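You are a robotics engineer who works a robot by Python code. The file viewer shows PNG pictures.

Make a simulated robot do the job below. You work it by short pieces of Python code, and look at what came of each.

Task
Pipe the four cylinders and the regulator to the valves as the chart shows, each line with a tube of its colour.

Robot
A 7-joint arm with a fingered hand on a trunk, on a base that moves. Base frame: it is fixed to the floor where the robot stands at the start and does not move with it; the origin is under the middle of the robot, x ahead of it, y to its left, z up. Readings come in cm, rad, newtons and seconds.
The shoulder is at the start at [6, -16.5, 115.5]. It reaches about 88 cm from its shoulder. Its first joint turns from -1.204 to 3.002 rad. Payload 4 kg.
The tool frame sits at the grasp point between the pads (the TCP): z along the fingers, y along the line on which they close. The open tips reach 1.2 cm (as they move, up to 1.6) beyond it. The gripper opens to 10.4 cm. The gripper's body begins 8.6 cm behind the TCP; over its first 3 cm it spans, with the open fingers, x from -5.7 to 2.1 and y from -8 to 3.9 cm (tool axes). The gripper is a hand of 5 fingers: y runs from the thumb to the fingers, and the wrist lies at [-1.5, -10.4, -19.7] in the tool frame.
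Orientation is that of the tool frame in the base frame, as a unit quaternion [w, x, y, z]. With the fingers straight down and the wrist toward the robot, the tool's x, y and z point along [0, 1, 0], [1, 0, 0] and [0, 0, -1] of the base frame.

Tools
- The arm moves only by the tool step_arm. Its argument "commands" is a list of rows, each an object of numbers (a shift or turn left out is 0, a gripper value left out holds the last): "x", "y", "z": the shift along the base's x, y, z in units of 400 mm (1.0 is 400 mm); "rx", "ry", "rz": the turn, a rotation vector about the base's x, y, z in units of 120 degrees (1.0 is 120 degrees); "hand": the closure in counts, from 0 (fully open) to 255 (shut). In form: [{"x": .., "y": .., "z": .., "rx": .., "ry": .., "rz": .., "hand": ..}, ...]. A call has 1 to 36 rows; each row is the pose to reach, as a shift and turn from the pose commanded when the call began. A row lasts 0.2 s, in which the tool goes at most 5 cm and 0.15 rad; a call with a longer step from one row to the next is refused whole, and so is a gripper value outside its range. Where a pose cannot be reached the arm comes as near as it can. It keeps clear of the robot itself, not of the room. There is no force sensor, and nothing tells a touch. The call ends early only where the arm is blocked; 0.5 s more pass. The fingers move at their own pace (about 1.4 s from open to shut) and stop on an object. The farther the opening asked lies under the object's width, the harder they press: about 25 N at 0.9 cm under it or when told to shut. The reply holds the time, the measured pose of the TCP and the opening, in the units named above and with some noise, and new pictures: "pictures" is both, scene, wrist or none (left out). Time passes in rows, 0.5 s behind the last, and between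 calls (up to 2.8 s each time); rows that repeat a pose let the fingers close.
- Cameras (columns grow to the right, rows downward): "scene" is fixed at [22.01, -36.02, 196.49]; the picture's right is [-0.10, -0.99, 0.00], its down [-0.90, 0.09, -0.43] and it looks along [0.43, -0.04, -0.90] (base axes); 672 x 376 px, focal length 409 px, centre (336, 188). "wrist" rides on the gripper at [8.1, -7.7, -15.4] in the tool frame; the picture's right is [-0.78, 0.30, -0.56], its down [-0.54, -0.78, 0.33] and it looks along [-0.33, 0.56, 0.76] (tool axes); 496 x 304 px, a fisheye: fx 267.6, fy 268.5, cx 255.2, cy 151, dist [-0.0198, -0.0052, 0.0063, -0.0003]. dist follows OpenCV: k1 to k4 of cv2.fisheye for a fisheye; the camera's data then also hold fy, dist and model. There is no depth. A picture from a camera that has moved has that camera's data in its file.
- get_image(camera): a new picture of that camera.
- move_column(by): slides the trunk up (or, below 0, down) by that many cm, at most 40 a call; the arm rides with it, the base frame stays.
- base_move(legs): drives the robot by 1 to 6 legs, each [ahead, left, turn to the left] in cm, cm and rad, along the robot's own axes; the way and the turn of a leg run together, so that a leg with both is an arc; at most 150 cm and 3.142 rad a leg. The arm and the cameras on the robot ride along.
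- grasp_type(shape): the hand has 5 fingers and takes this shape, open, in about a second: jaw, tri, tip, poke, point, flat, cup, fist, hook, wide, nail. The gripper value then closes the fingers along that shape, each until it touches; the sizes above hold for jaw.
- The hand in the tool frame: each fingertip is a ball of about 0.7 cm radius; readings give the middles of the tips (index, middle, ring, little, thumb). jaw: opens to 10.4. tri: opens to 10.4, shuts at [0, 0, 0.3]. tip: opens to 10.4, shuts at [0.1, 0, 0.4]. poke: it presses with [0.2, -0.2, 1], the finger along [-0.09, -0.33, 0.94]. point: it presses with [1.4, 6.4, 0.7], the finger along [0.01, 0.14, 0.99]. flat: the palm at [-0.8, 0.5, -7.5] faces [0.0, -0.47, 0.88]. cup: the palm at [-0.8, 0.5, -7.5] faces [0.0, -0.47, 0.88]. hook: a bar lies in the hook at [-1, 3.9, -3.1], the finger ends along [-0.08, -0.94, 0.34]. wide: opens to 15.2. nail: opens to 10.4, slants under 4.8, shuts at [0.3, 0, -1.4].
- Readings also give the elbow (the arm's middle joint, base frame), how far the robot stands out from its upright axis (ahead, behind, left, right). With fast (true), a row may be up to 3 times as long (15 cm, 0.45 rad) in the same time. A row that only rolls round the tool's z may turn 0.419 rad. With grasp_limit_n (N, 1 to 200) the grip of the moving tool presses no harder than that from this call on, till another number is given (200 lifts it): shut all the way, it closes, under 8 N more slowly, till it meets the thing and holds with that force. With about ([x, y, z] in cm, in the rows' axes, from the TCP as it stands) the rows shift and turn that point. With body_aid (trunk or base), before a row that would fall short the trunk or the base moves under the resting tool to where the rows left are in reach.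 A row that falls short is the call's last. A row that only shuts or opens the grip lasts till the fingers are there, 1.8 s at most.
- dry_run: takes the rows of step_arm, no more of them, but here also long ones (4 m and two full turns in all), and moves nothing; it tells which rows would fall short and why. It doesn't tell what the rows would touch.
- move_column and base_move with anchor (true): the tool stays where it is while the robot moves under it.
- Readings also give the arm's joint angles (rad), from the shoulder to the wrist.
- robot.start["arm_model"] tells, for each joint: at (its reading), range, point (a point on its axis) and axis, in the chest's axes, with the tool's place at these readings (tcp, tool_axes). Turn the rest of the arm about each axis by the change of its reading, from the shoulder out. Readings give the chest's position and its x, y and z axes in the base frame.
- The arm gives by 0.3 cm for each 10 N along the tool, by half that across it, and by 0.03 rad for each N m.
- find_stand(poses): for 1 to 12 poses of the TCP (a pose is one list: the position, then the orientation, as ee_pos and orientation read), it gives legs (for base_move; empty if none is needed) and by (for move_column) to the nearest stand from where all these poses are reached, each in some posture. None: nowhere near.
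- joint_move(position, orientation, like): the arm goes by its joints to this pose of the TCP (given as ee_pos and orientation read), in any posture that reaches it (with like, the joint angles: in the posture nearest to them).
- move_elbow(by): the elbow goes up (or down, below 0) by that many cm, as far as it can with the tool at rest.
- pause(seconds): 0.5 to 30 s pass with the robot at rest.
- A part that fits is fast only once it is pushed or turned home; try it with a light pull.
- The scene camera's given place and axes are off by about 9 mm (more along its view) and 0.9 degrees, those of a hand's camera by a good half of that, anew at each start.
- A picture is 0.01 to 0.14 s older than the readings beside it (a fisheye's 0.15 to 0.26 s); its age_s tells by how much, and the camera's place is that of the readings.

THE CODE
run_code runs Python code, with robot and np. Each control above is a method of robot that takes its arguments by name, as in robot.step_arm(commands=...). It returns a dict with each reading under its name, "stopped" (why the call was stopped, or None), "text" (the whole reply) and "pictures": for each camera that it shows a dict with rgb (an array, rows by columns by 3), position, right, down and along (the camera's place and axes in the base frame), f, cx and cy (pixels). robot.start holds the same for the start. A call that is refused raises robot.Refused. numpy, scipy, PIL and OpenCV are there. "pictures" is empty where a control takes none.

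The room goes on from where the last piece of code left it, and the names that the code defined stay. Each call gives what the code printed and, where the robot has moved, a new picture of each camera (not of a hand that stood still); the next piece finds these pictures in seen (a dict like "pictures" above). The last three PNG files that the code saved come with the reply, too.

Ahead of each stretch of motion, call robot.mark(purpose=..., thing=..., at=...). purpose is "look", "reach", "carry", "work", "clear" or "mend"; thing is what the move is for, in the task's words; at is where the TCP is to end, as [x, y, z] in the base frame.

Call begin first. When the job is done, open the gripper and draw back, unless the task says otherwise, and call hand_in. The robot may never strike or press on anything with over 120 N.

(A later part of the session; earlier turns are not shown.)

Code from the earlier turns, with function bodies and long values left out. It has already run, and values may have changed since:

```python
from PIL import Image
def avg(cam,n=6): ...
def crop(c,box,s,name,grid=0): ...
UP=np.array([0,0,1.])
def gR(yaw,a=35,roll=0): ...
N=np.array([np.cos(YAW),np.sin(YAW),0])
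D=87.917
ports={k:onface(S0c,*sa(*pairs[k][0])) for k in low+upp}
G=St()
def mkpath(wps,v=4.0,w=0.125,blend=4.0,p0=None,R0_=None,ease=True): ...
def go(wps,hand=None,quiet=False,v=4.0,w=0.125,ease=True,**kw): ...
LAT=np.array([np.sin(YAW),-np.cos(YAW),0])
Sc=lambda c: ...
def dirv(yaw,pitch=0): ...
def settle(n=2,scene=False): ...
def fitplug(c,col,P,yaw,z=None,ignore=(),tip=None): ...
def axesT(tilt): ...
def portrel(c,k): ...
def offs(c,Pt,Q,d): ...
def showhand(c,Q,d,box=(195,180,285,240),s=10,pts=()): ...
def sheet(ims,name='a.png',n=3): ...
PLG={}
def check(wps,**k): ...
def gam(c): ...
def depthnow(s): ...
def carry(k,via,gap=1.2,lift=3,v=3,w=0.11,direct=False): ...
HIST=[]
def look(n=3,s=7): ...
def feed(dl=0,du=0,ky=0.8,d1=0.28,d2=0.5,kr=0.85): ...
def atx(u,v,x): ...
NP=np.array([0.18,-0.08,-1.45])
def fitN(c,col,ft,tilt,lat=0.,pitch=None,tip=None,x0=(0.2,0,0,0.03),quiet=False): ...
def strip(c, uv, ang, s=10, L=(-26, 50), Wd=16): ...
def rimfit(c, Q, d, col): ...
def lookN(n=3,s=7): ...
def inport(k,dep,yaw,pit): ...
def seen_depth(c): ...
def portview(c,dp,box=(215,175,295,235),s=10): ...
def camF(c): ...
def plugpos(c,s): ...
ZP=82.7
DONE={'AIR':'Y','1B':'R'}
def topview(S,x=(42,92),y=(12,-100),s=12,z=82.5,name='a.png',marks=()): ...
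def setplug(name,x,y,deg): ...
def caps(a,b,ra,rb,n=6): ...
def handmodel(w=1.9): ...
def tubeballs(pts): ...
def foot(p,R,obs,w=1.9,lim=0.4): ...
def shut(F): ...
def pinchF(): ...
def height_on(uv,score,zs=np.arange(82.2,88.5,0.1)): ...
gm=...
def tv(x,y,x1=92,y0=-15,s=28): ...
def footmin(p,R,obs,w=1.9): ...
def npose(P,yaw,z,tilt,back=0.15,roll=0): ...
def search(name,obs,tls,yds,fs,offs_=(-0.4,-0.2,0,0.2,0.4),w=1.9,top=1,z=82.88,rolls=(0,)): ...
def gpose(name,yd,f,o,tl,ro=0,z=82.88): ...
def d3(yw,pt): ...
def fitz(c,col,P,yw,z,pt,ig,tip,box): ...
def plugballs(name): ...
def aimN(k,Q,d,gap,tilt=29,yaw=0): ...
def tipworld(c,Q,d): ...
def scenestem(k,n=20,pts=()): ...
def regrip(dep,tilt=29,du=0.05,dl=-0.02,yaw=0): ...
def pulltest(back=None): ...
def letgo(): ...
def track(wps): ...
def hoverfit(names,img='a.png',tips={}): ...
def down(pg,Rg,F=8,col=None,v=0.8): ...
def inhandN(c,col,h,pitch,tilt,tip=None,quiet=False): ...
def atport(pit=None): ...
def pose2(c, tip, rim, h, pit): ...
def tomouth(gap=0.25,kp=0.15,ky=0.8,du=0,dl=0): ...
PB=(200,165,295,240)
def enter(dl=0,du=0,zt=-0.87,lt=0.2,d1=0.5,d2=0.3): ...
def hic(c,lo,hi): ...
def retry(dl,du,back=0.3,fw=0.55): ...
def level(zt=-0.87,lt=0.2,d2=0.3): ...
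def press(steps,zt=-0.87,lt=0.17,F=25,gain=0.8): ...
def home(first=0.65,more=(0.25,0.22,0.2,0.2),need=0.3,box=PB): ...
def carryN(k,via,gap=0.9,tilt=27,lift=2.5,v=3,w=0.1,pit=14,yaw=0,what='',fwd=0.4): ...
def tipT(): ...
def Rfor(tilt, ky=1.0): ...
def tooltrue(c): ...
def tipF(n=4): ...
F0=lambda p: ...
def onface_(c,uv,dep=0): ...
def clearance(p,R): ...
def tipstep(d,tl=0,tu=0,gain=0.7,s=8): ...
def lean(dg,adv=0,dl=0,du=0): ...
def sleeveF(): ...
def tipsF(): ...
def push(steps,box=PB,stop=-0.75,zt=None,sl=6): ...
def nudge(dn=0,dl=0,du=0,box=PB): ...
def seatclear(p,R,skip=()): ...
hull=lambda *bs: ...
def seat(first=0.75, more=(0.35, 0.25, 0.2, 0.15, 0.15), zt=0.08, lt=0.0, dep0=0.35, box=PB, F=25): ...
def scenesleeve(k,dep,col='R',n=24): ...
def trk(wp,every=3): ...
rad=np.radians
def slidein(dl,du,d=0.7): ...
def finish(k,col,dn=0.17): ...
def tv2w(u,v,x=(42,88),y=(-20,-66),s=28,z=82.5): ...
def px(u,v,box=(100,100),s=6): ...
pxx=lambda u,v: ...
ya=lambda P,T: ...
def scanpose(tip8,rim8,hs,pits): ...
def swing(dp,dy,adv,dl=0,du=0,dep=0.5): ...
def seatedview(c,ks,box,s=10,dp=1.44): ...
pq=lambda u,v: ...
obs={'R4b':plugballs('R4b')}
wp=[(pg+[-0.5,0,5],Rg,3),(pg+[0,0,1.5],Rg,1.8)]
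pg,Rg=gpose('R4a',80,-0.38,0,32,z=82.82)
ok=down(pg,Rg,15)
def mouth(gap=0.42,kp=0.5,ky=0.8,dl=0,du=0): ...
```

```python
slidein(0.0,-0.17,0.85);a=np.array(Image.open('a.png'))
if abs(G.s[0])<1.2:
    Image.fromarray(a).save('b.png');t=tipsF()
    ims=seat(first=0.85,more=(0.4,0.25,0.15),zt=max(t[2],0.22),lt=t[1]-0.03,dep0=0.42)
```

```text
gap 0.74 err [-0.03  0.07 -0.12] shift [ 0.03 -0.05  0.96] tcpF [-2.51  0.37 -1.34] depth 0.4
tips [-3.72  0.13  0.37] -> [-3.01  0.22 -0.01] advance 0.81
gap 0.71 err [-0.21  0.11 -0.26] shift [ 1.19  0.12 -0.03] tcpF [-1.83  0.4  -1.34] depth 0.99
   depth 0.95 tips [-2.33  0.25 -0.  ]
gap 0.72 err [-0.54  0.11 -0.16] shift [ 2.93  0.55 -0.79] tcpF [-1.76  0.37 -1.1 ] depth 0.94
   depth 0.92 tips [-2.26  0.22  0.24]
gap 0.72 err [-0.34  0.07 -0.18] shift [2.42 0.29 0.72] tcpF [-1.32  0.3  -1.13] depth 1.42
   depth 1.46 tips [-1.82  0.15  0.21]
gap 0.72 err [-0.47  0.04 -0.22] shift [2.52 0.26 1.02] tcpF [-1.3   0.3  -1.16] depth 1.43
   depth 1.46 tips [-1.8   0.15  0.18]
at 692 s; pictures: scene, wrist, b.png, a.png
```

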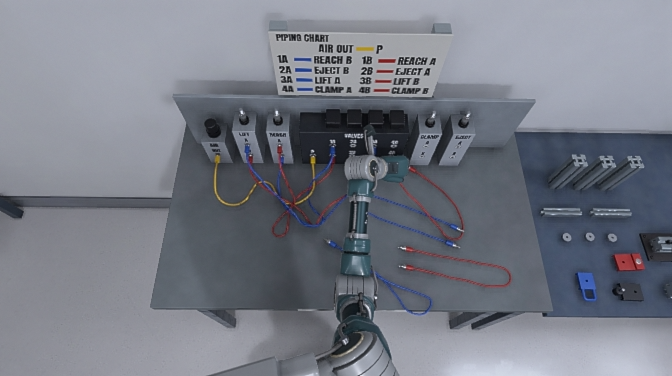

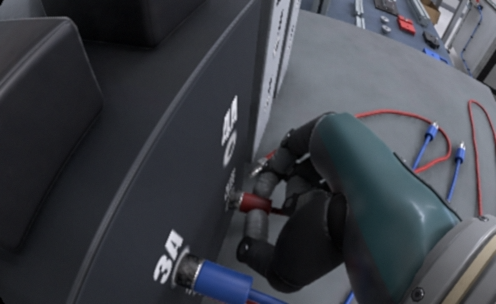

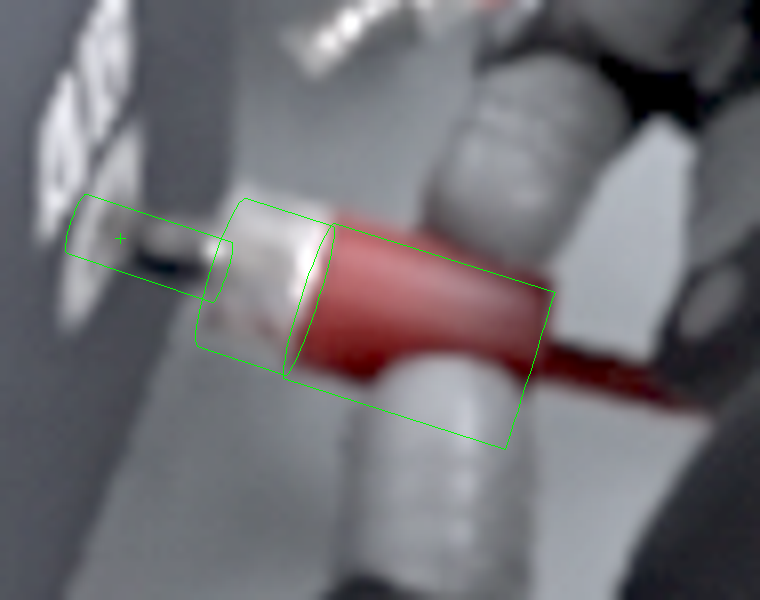

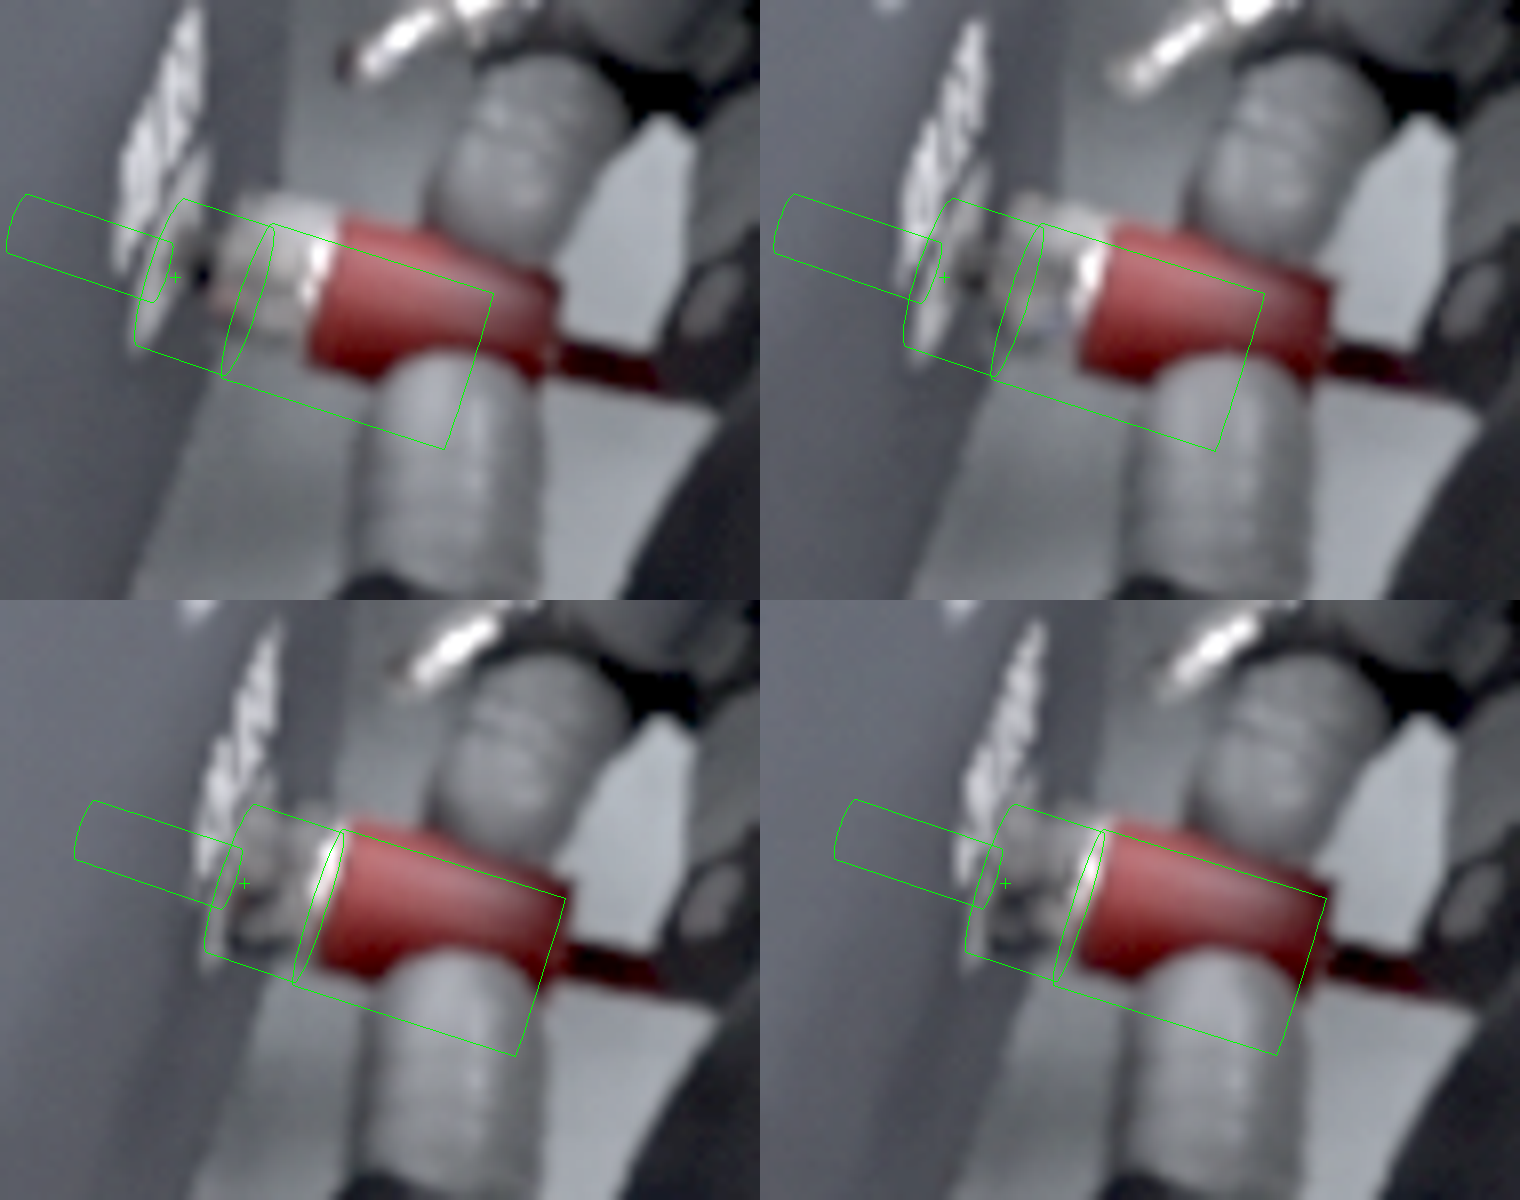

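```python
im,mv=pulltest(back=1.05);sheet([im],n=1)
if mv>-0.22:DONE['4B']='R'
S=avg('scene',30);topview(S,x=(36,88),y=(-44,-100),s=24,name='b.png')
```

```text
gap 0.63 err [ 0.36 -0.14 -0.36] shift [-1.43 -1.35  0.99] tcpF [-1.52  0.12 -1.3 ] depth 1.49
plug moved under the pull 0.02
at 693 s; pictures: scene, wrist, a.png, b.png
```

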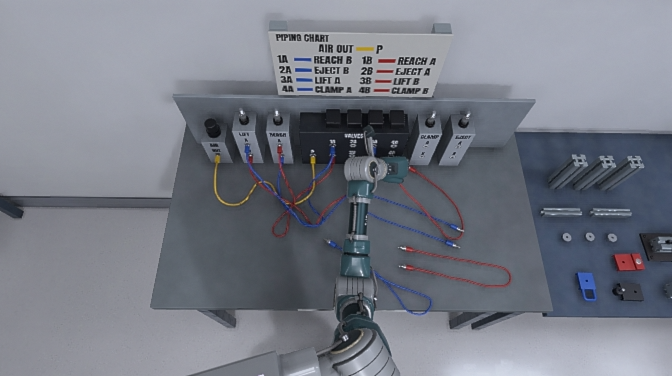

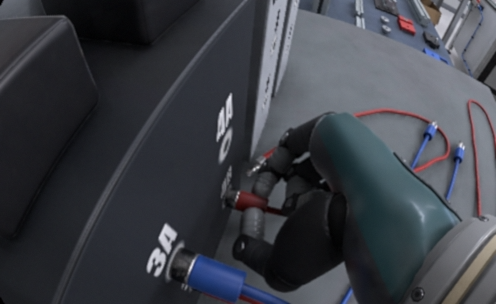

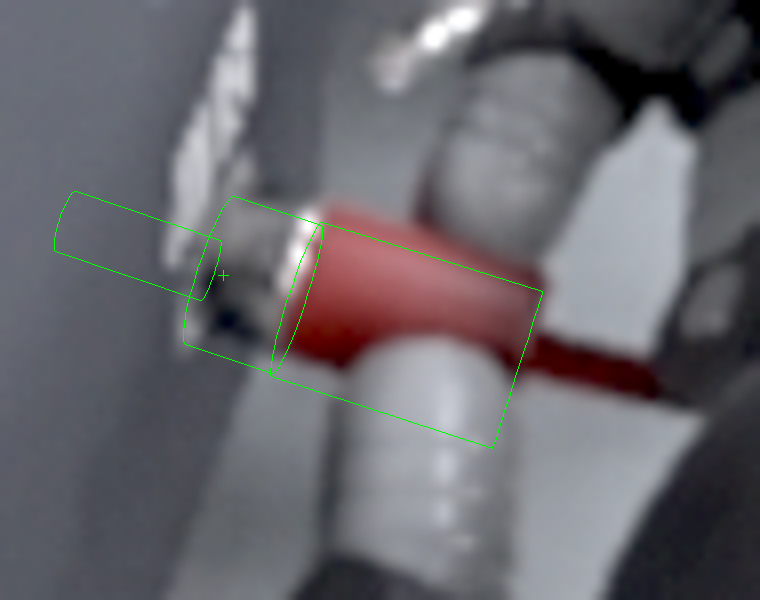

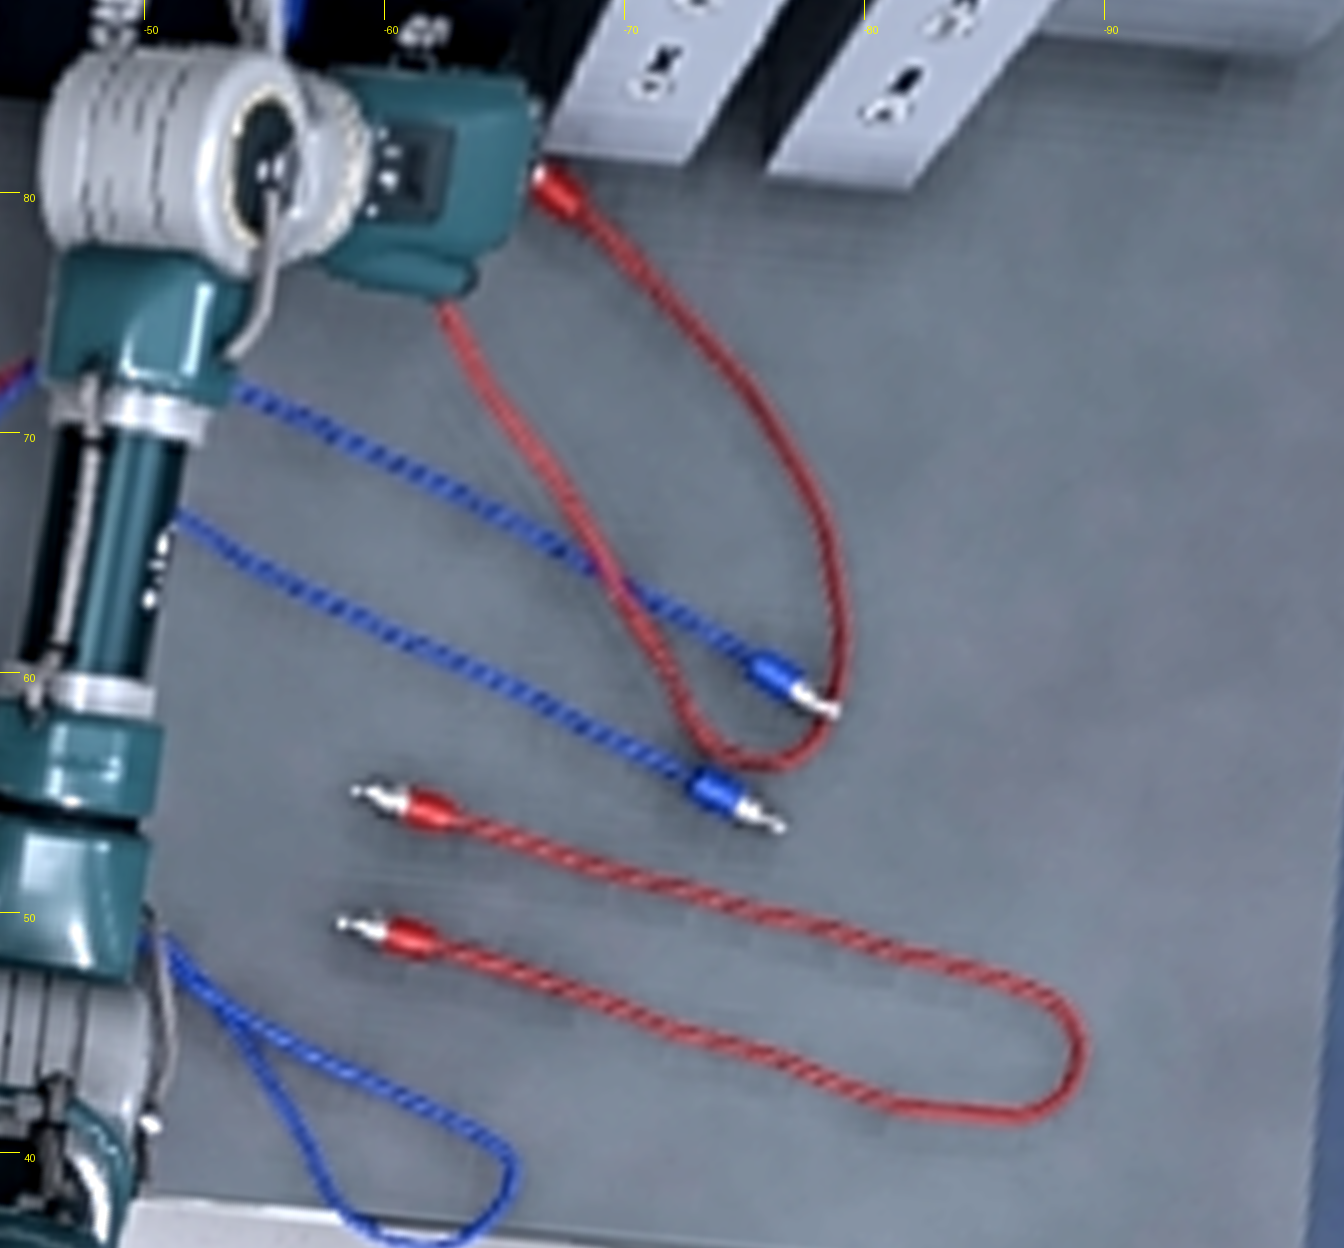

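```python
l0=ports['1A']@LAT
BLK=[(-9.8,21.8),(24.3,30.6),(33.7,40.0)]
def faceclear(p,R,w=1.9):
    out=(9,'')
    for part,bs in handmodel(w).items():
        for b in bs:
            W=p+R@b[0];a=D-W@N;l=W@LAT-l0
            for l1,l2 in BLK:
                m=np.hypot(max(a,0),max(l1-l,l-l2,0))-b[1]
                if m<out[0]:out=(round(float(m),2),part)
    return out
sc_=Sc(S);P,yw=fitplug(sc_,'R',np.array([80,-67.3,ZP]),rad(47),ZP);print(P,np.degrees(yw),D-P@N,P@LAT-l0)
setplug('R4b',P[0],P[1],47)
for yd in(15,20,25,30):
    for f in(-0.4,-0.65):
        for o in(0,-0.3):
            pr=gpose('R4b',yd,f,o,31);print(yd,f,o,faceclear(*pr),round(clearance(*pr),2),seatclear(*pr),seatclear(pr[0]+[0,0,1.5],pr[1]))
```

```text
[ 79.72 -67.34  82.7 ] 46.156520779085405 1.9995800133369102 25.45340202069889
15 -0.4 0 (0.55, 'index') 1.08 (3.73, '4B') (3.96, '4B')
15 -0.4 -0.3 (0.66, 'index') 1.18 (3.48, '4B') (3.71, '4B')
15 -0.65 0 (0.7, 'index') 1.23 (3.96, '4B') (4.17, '4B')
15 -0.65 -0.3 (0.81, 'index') 1.33 (3.71, '4B') (3.93, '4B')
20 -0.4 0 (0.26, 'index') 1.08 (4.06, '4B') (4.27, '4B')
20 -0.4 -0.3 (0.39, 'index') 1.21 (3.83, '4B') (4.05, '4B')
20 -0.65 0 (0.42, 'index') 1.23 (4.29, '4B') (4.49, '4B')
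20 -0.65 -0.3 (0.55, 'index') 1.36 (4.05, '4B') (4.27, '4B')
25 -0.4 0 (-0.02, 'index') 1.08 (4.4, '4B') (4.6, '4B')
25 -0.4 -0.3 (0.14, 'index') 1.23 (4.18, '4B') (4.39, '4B')
25 -0.65 0 (0.14, 'index') 1.23 (4.62, '4B') (4.82, '4B')
25 -0.65 -0.3 (0.29, 'index') 1.38 (4.41, '4B') (4.61, '4B')
30 -0.4 0 (-0.41, 'index') 0.92 (4.74, '4B') (4.93, '4B')
30 -0.4 -0.3 (-0.24, 'index') 1.1 (4.54, '4B') (4.74, '4B')
30 -0.65 0 (-0.25, 'index') 1.07 (4.96, '4B') (5.15, '4B')
30 -0.65 -0.3 (-0.09, 'index') 1.25 (4.77, '4B') (4.96, '4B')
at 693 s; pictures: none, as the robot has not moved
```

```python
pg,Rg=gpose('R4b',18,-0.5,-0.15,31)
p0=np.array(G.r['ee_pos'])
wp=[(p0+[0,0,2.2]-1.3*N+0.6*LAT,G.R,1.5),(pg-1.8*N+1.0*LAT+[0,0,7.2],gR(rad(10),31),2.2),(pg-0.9*N+0.3*LAT+[0,0,1.7],Rg,1.8)]
print(min(seatclear(*a,skip=('4B',)) for a in mkpath(wp)),min(faceclear(*a) for a in mkpath(wp)))
if check(wp):
    letgo()
    robot.mark(purpose='reach',thing='free plug of the red tube from 4B',at=pg.tolist())
    if go(wp):hoverfit(['R4b'])
```

```text
(0.94, '3A') (1.4, 'index')
10 rows, clearance 1.5 every row is in reach
t 697.1 pos [78.97, -67.65, 83.01] gap 2.26 stopped None q [0.141, 0.415, 0.752, 1.429, -0.105, -1.059, 1.197] elbow [34.45, -51.54, 93.72] chestz 123.54
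  err [-0.03  0.02 -0.23] 0.008
R4b moved by [ 0.13 -0.  ] 2.4 -> [ 79.85 -67.34] 49
at 698 s; pictures: scene, wrist, a.png
```

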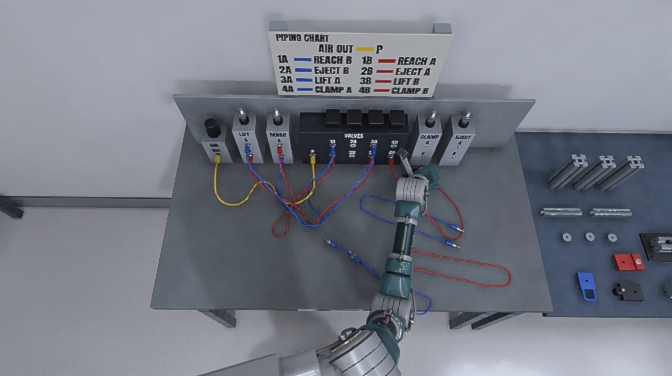

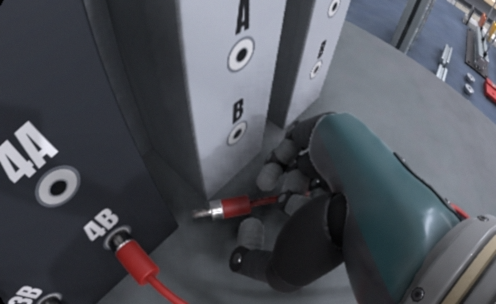

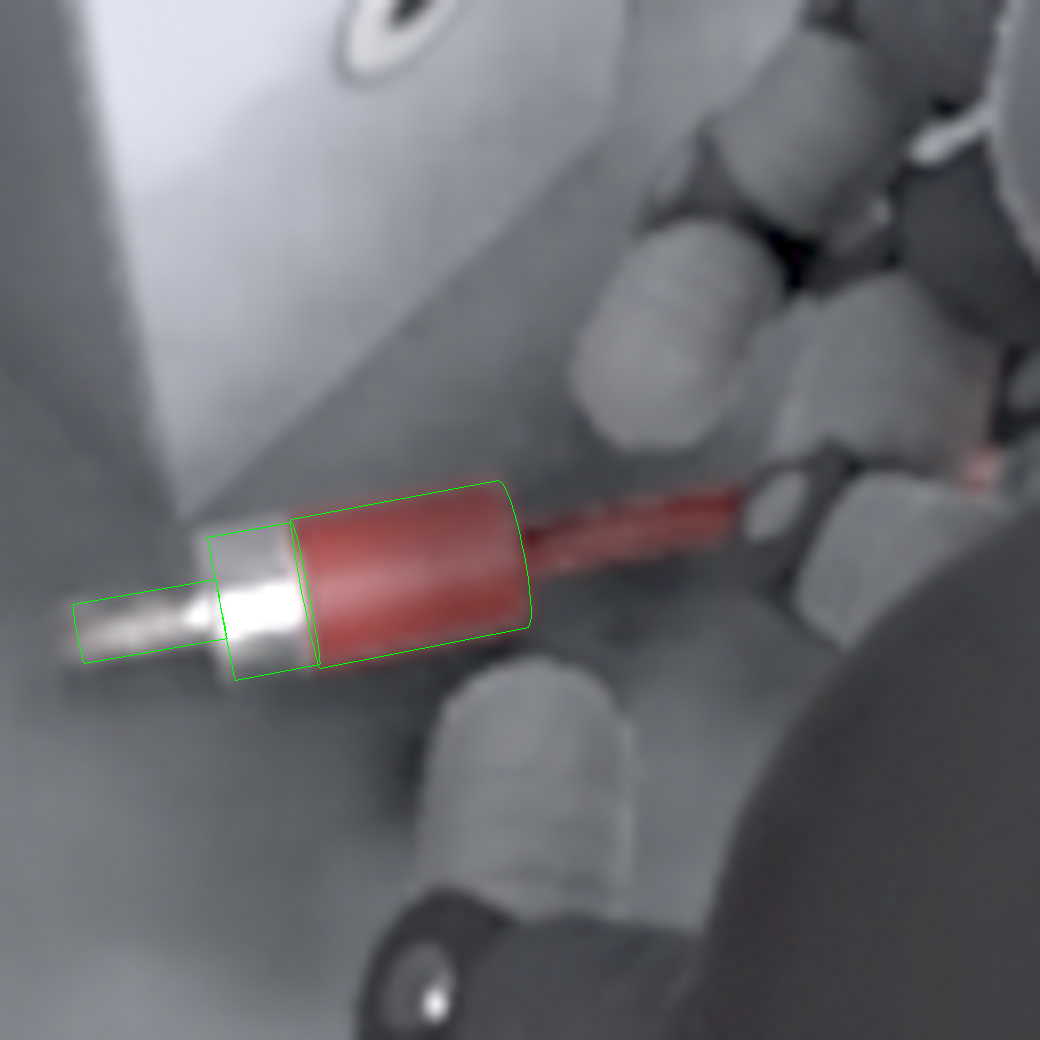

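```python
PLG['R4b']=G.fit['R4b']
pg,Rg=gpose('R4b',17,-0.18,-0.1,31,z=82.85);print(faceclear(pg,Rg))
go([(pg+[0,0,1.2],Rg,1.0)],quiet=True,ease=False)
down(pg,Rg,7,v=0.6)
```

```text
(0.21, 'index')
down: err [ 0.09 -0.05  0.3 ] tips [82.99, 83.15] [[0.13, 1.85, -1.3], [-0.91, -0.5, -4.69]]
gap 0.99 [83.0, 82.94] [0.41, 1.09, -1.48] [0.26, -1.44, -1.5]
at 704 s; pictures: scene, wrist, a.png
```

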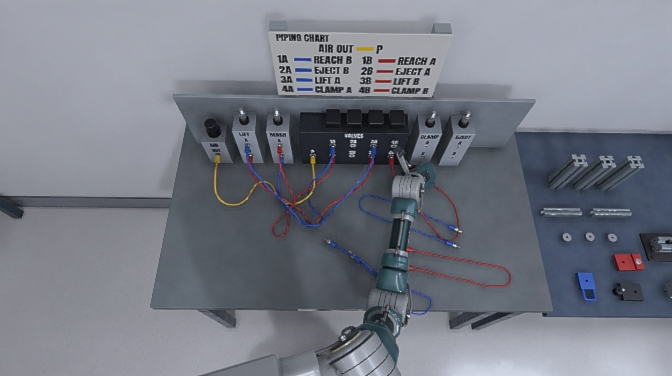

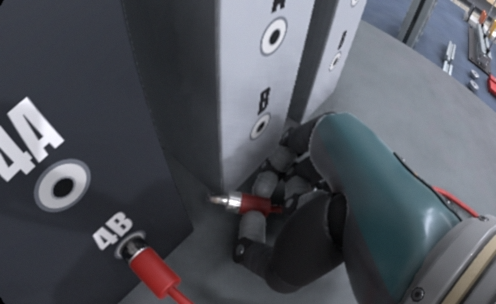

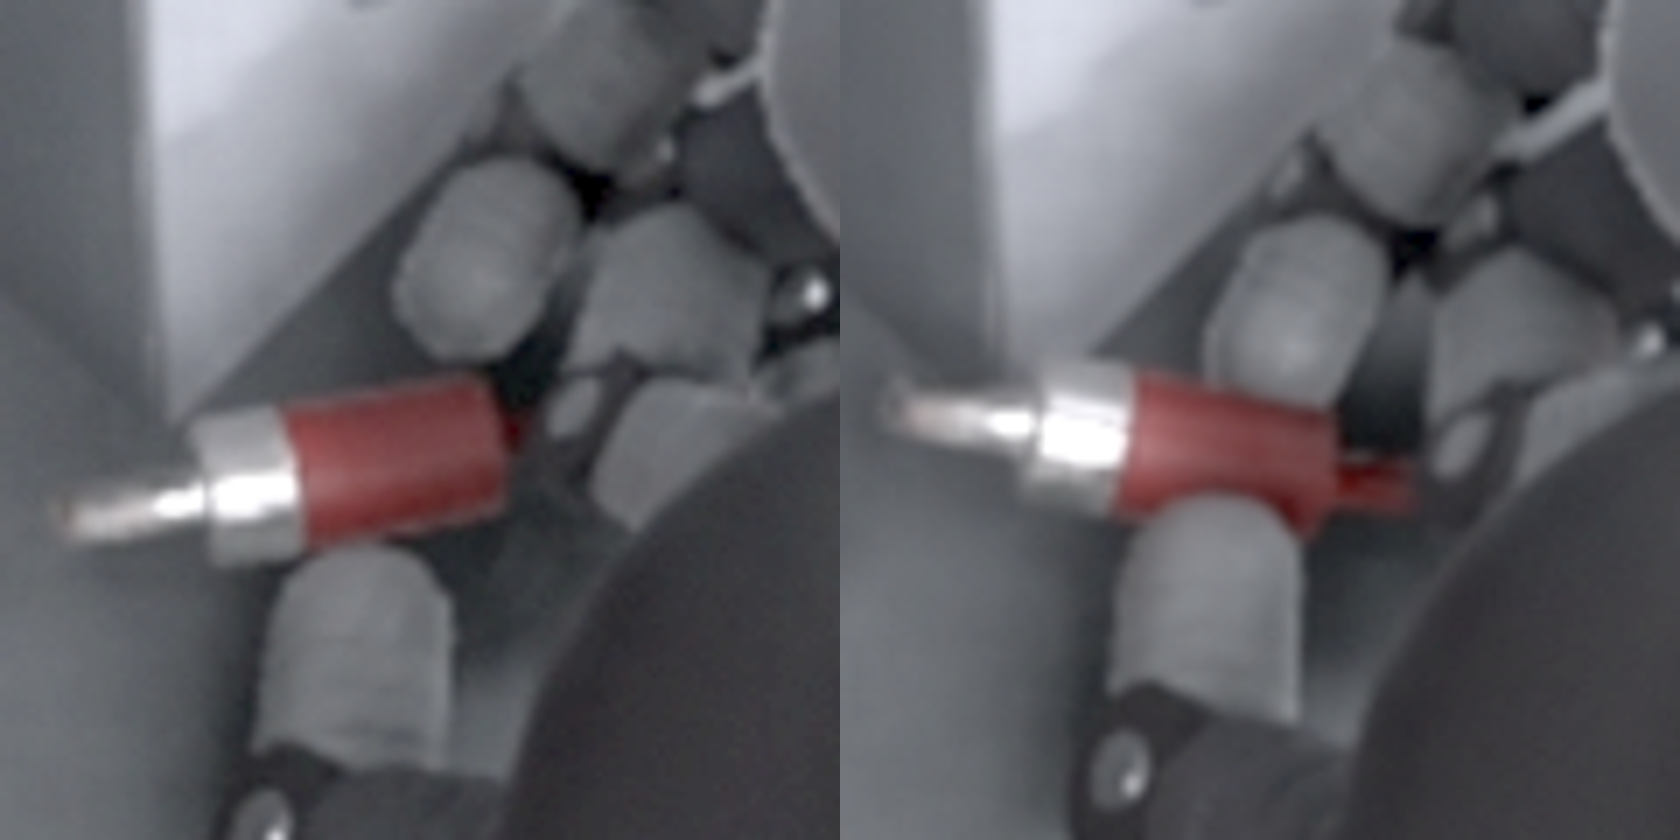

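```python
robot.mark(purpose='carry',thing='red tube plug to port CLAMP B',at=(ports['CB']-3.8*N-1.1*UP).tolist())
go([(G.p-2.3*dirv(rad(14))+[0,0,0.35],G.R,0.9)],quiet=True)
shut(15);c=settle(3);print(G.r['finger_gap']);Image.fromarray(np.array(crop(gm(c,190),(200,140,320,260),6,None))).save('c.png')
G.col='R';G.h=1.0
if 0.55<G.r['finger_gap']<0.9:
    via=[(G.p+[-1.0,-0.8,2.8],gR(rad(6),31),1.8)]
    carryN('CB',via,gap=0.95,tilt=31,lift=0,v=1.8,w=0.09,pit=3,what='red',fwd=0.25)
```

```text
0.78
9 rows, clearance 1.0 every row is in reach
lowest elbow [ 34.3 -49.7  93.2]
t 709.6 pos [77.83, -69.38, 86.63] gap 0.77 stopped None q [0.309, 0.349, 0.764, 1.454, -0.506, -1.285, 1.499] elbow [38.11, -47.34, 94.16] chestz 123.64
  err [ 0.08 -0.06  0.09] 0.005
gap 0.77 [0.41, 0.96, -1.42] [0.32, -1.26, -1.51] elbow [38.11, -47.34, 94.16]
in hand: fwd of pinch 0.31 right -0.06 yaw -2.5 pitch 3 cost 10.4
port CB score 29 px off [ 1.87 -0.01]
tip->port: ahead,right,up [ 0.9   0.08 -0.07]  axis yaw(right),pitch deg [-2.57  0.88]
cols from 416 rows from 154 port at [421.29 156.27]
[[ 92  96  98  99  97  56  40  60 108 103 100]
 [ 87  92  94  93  90  93  96  90  91  96 100]
 [ 87  88  90 104  91  54  67  95  77  95  99]
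 [ 87  88  83  93  62  84 104  95  90  97  96]
 [ 86  87  86  77  38  92  92  92  93  95  94]
 [ 87  87  88  90  40  90  88  89  93  94  94]
 [ 90  89  91  90  48  90  89  88  88  90  93]]
at 710 s; pictures: scene, wrist, c.png, a.png, b.png
```

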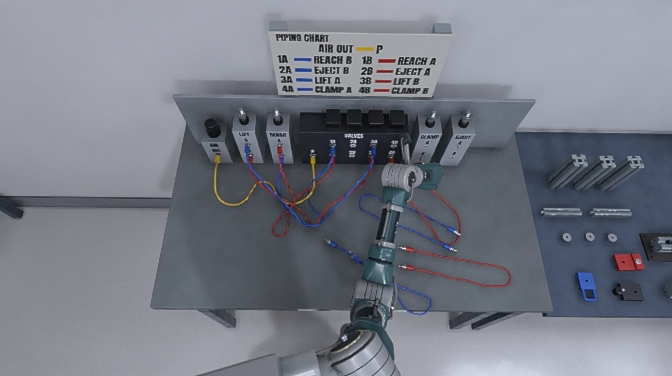

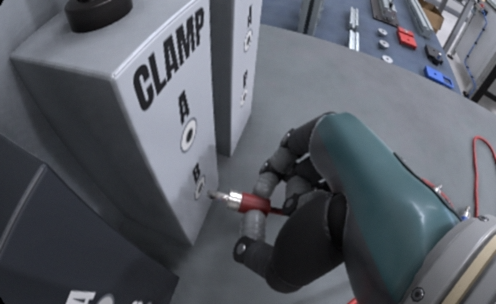

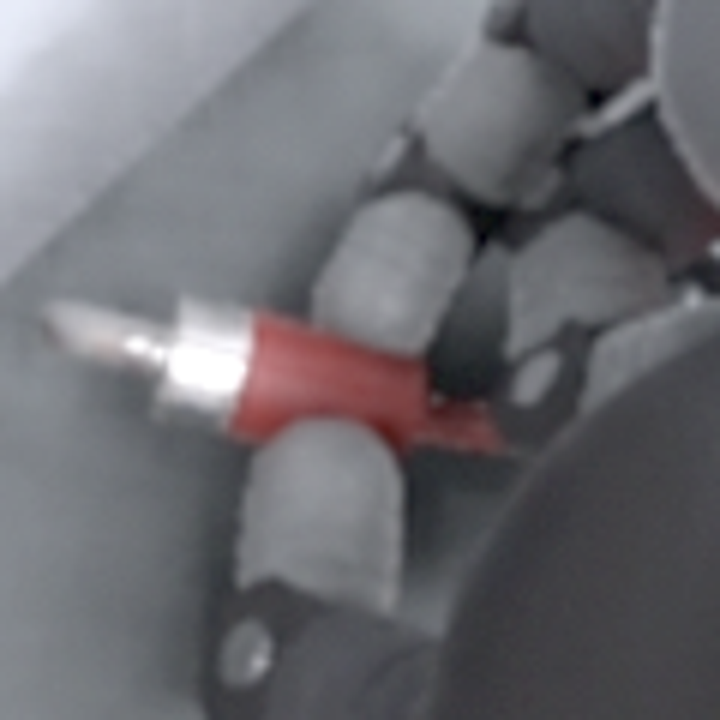

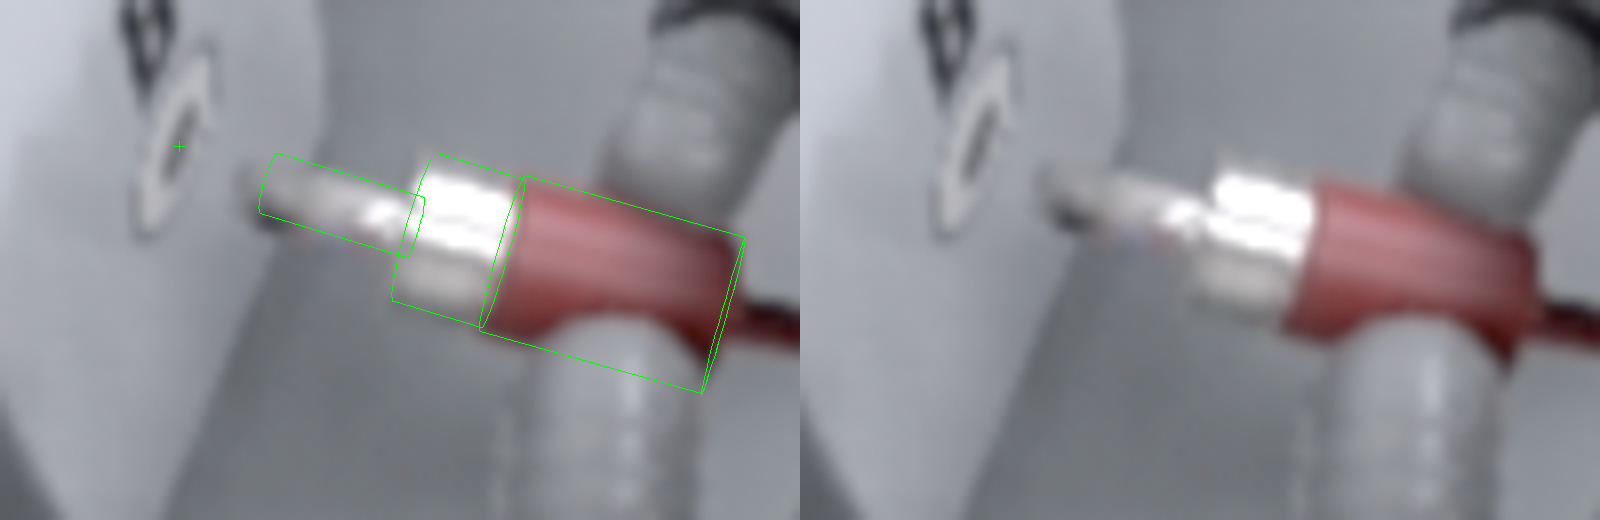

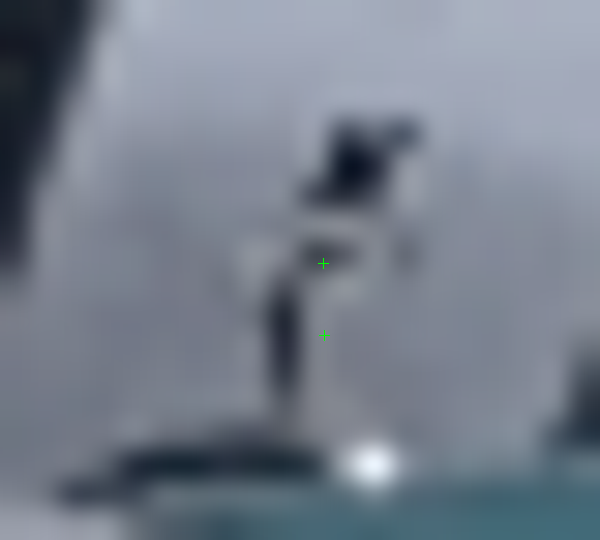

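```python
scanpose((238,187),(500,257),(1.1,),(3,7,11))
G.h=1.1;G.pit=7;G.Q,G.d=pose2(G.c,*G.tr,G.h,G.pit)
mouth(gap=0.35,kp=0.6,ky=0.8,dl=0.05)
```

```text
1.1 3 fwd of pinch 0.37 right -0.11 yaw -4.7 res [ 0.8  0.3 -0.8 -0.2]
    scene tip px(30x) [310. 326.] rel [-0.84 -0.24  0.17]
1.1 7 fwd of pinch 0.35 right -0.11 yaw -6.3 res [ 0.6  0.2 -0.6 -0.1]
    scene tip px(30x) [307. 319.] rel [-0.88 -0.33  0.39]
1.1 11 fwd of pinch 0.34 right -0.12 yaw -7.9 res [ 0.4  0.1 -0.4 -0.1]
    scene tip px(30x) [303. 312.] rel [-0.92 -0.41  0.6 ]
fwd of pinch 0.35 right -0.11 yaw -6.3 res [ 0.6  0.2 -0.6 -0.1]
tip->port: ahead,right,up [ 0.88  0.33 -0.39]  axis yaw(right),pitch deg [-6.26  4.88]
gap 0.77 err [-0.07 -0.13 -0.12] shift [ 0.09 -0.17 -0.02] tcpF [-3.4   0.22 -1.43] depth -0.52
cols from 416 rows from 154 port at [421.29 156.27]
[[ 85  85  88  89  90  51  35  55 100  99  95]
 [ 80  81  84  85  83  83  87  84  86  90  90]
 [ 82  79  78  96  84  49  58  87  72  88  90]
 [ 78  81  74  80  75  32  70  89  82  90  90]
 [ 75  79  79  78  71  39  75  85  84  88  89]
 [ 72  68  72  79  70  45  78  82  82  85  86]
 [ 57  58  61  65  56  57  87  82  83  86  87]]
port CB score 16 px off [-0.82 -1.81]
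tip->port: ahead,right,up [ 0.47 -0.08  0.1 ]  axis yaw(right),pitch deg [-1.49  2.06]
[-3.82  0.03 -0.08]
at 712 s; pictures: scene, wrist, a.png, b.png
```

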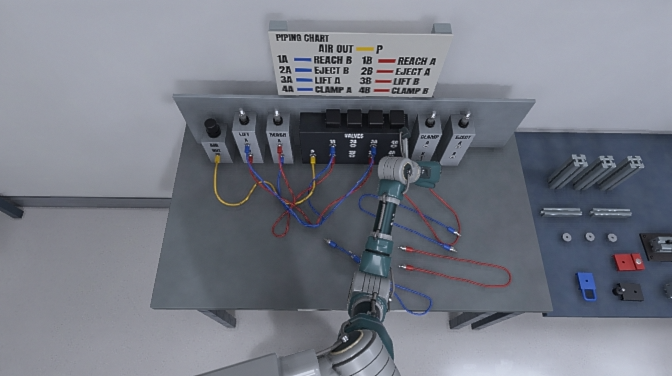

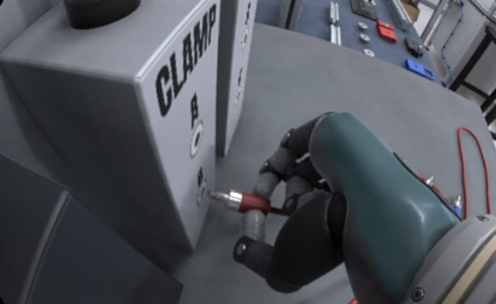

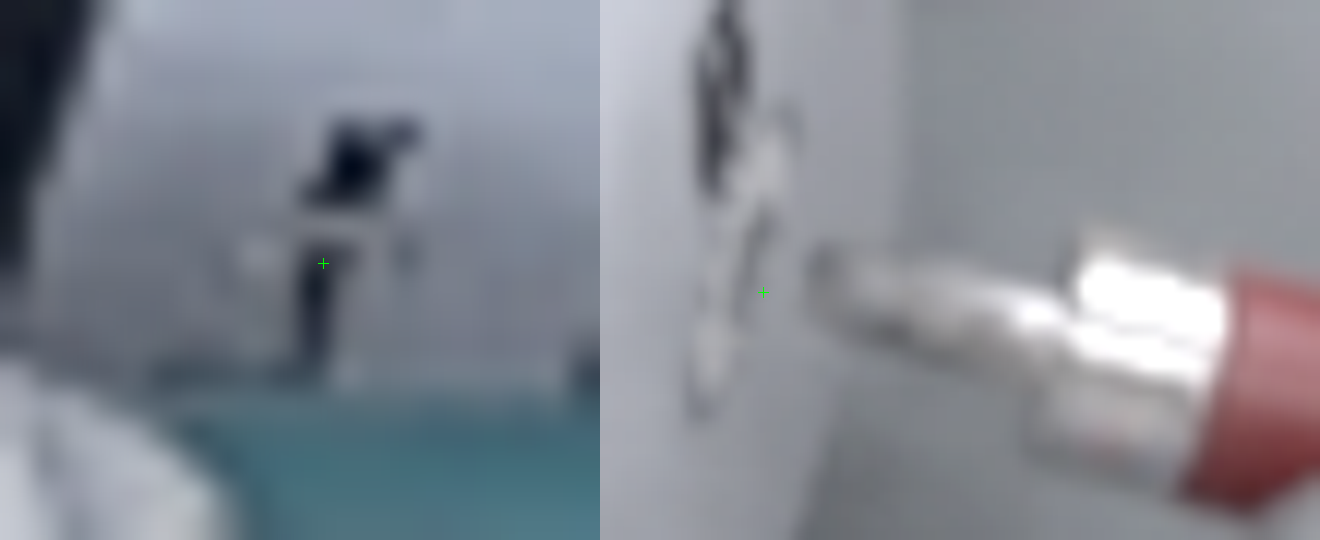

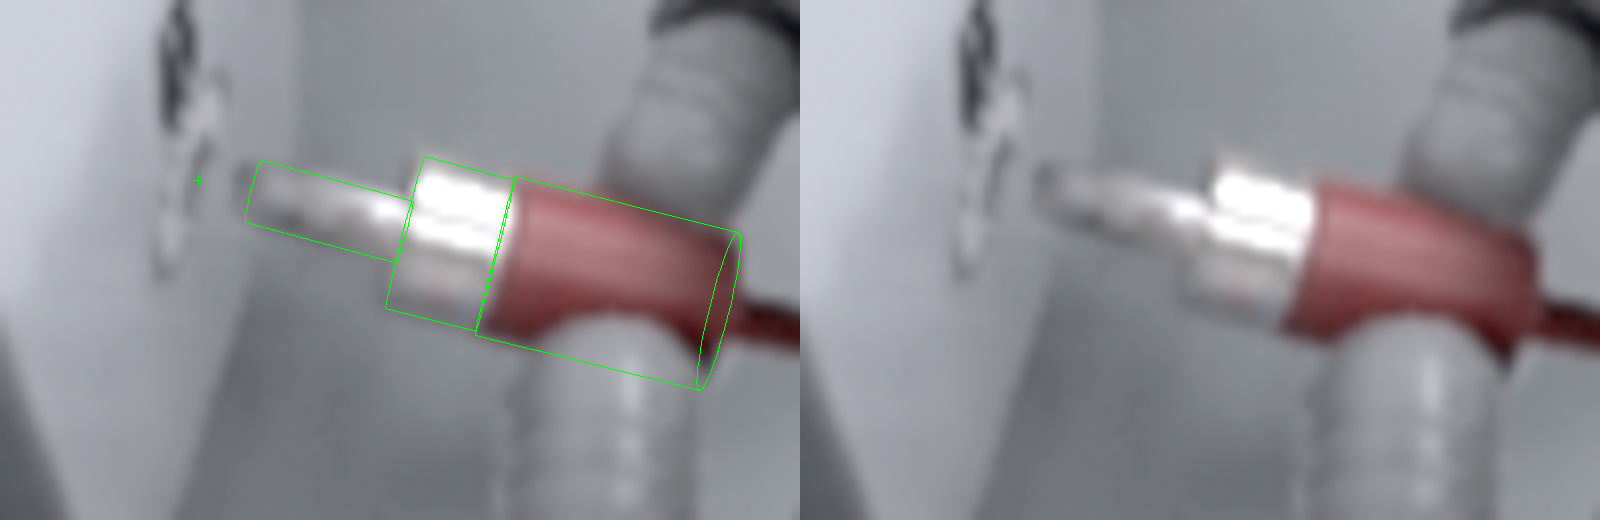

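```python
slidein(0.0,0.0,0.85);a=np.array(Image.open('a.png'))
if abs(G.s[0])<1.2:
    Image.fromarray(a).save('b.png');t=tipsF()
    ims=seat(first=0.85,more=(0.4,0.25,0.15),zt=0.22,lt=0.08,dep0=0.4)
```

```text
gap 0.77 err [-0.15 -0.04 -0.31] shift [3.07 0.53 1.1 ] tcpF [-2.64  0.31 -1.62] depth 0.03
tips [-3.82  0.03 -0.08] -> [-3.06  0.11 -0.27] advance 0.57
at 714 s; pictures: scene, wrist, a.png
```

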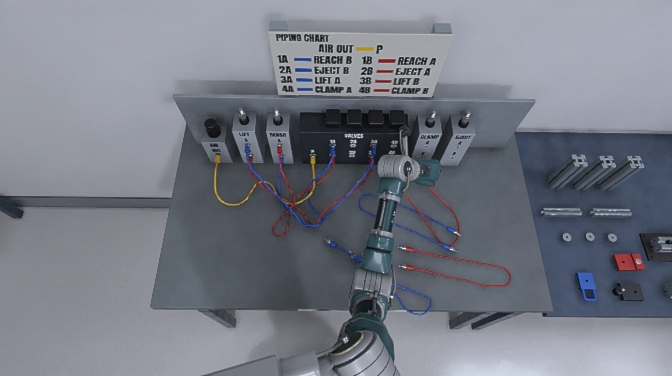

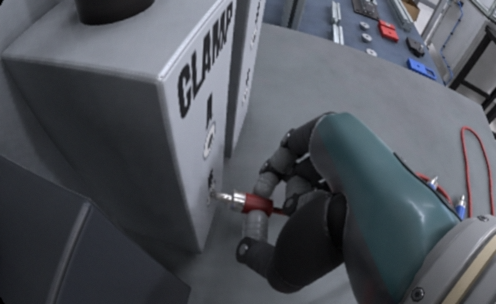

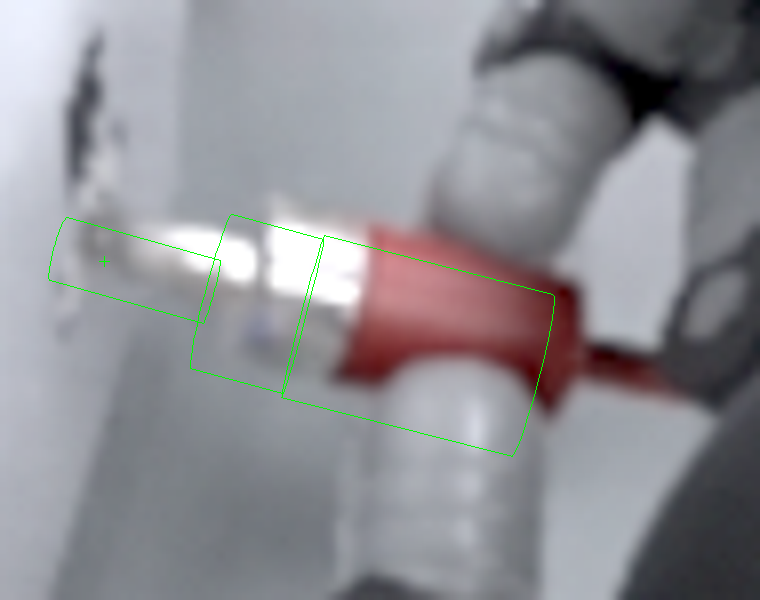

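```python
c=avg('wrist',8)
print(tipsF())
Image.fromarray(np.array(portview(c,0.0,PB,8)[0])).save('a.png')
im=scenestem('CB',30)
Image.fromarray(im).save('b.png')
S=avg('scene',20)
Image.fromarray(gam(S) if isinstance(gam(S),np.ndarray) else np.array(gam(S))).resize((1344,752)).save('c.png')
```

```text
[-3.06  0.11 -0.27]
cols from 416 rows from 154 port at [421.29 156.27]
[[80 81 80 82 85 48 29 47 87 86 85]
 [78 78 77 74 78 75 73 71 74 79 80]
 [79 81 76 79 67 55 63 73 61 78 81]
 [74 79 73 76 74 58 66 73 68 75 77]
 [61 56 54 55 75 63 63 68 67 73 76]
 [71 72 72 71 75 76 73 76 74 74 75]
 [63 57 65 68 68 70 69 69 68 66 66]]
Traceback (most recent call last):
  File "code281", line 7, in <module>
    Image.fromarray(gam(S) if isinstance(gam(S),np.ndarray) else np.array(gam(S))).resize((1344,752)).save('c.png')
    ~~~~~~~~~~~~~~~^^^^^^^^^^^^^^^^^^^^^^^^^^^^^^^^^^^^^^^^^^^^^^^^^^^^^^^^^^^^^^^
TypeError: Cannot handle this data type: (1, 1), |O
at 714 s; pictures: a.png, b.png
```

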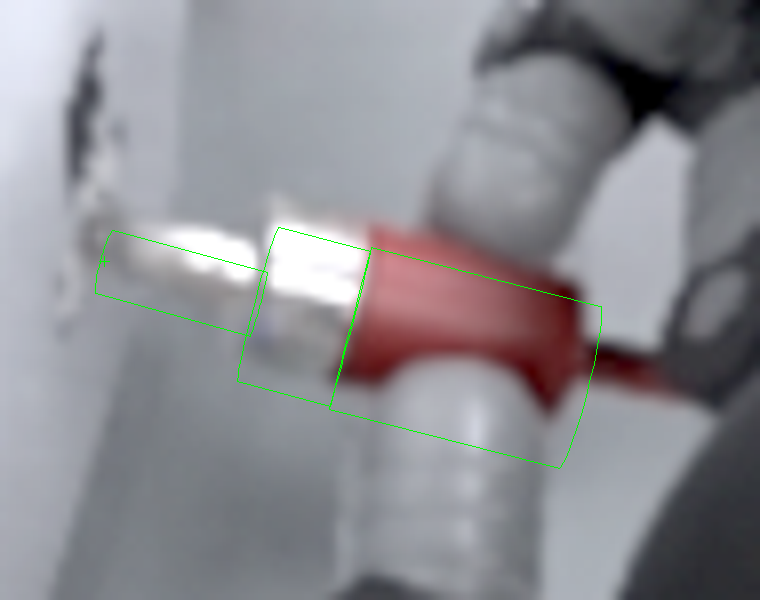

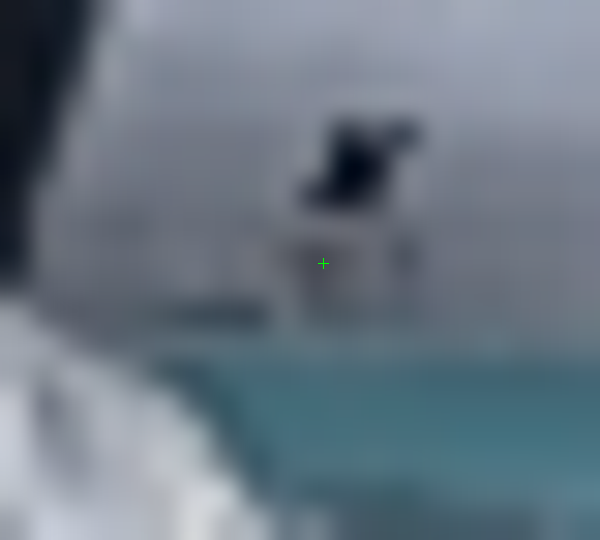

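```python
S=avg('scene',20)
Image.fromarray(gam(S)['rgb']).resize((1344,752),Image.LANCZOS).save('c.png')
Image.fromarray(gm(c,220)['rgb']).resize((1240,760),Image.LANCZOS).save('a.png')
print(G.r['text'] if 'text' in G.r else '')
print(len(HIST))
for t,cc_,r in HIST[-5:]:
    print(t,r['ee_pos'],r['finger_gap'])
ims=[np.array(crop(gm(h[1],220),(190,165,290,235),7,None)) for h in HIST[-2:]]+[np.array(crop(gm(c,220),(190,165,290,235),7,None))]
sheet(ims,n=2) if False else Image.fromarray(np.vstack([np.hstack(ims[:2]),np.hstack([ims[2],ims[2]*0])])).save('b.png')
```

```text
t: 713.6
ee_pos: [78.87, -69.52, 85.99]
orientation: [0.025, 0.966, -0.089, 0.24]
finger_gap: 0.77
shape: nail
fingertips: [[0.33, 1.03, -1.36], [-0.84, -0.16, -5.74], [-2.57, -0.34, -6.45], [-3.71, -0.51, -6.96], [0.06, -1.28, -1.48]]
joint angles: [0.387, 0.384, 0.721, 1.33, -0.59, -1.34, 1.581]
elbow: [40.66, -47.46, 95.44]
trunk travel left (down, up): [-73.1, 17.9]
robot x, y, heading: [9.71, -28.99, 0.478]
stands out: [46.5, 24.0, 24.0, 71.8]
chest position: [9.87, -29.4, 123.54]
chest axes: [[0.8873, 0.4612, -0.0007], [-0.4611, 0.8873, 0.0032], [0.0021, -0.0025, 1.0]]
114
691.0 [81.11, -60.18, 86.48] 0.72
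691.9 [81.13, -60.18, 86.45] 0.72
693.4 [80.93, -59.98, 86.31] 0.63
711.8 [78.12, -69.36, 86.18] 0.77
713.6 [78.87, -69.52, 85.99] 0.77
at 714 s; pictures: c.png, a.png, b.png
```

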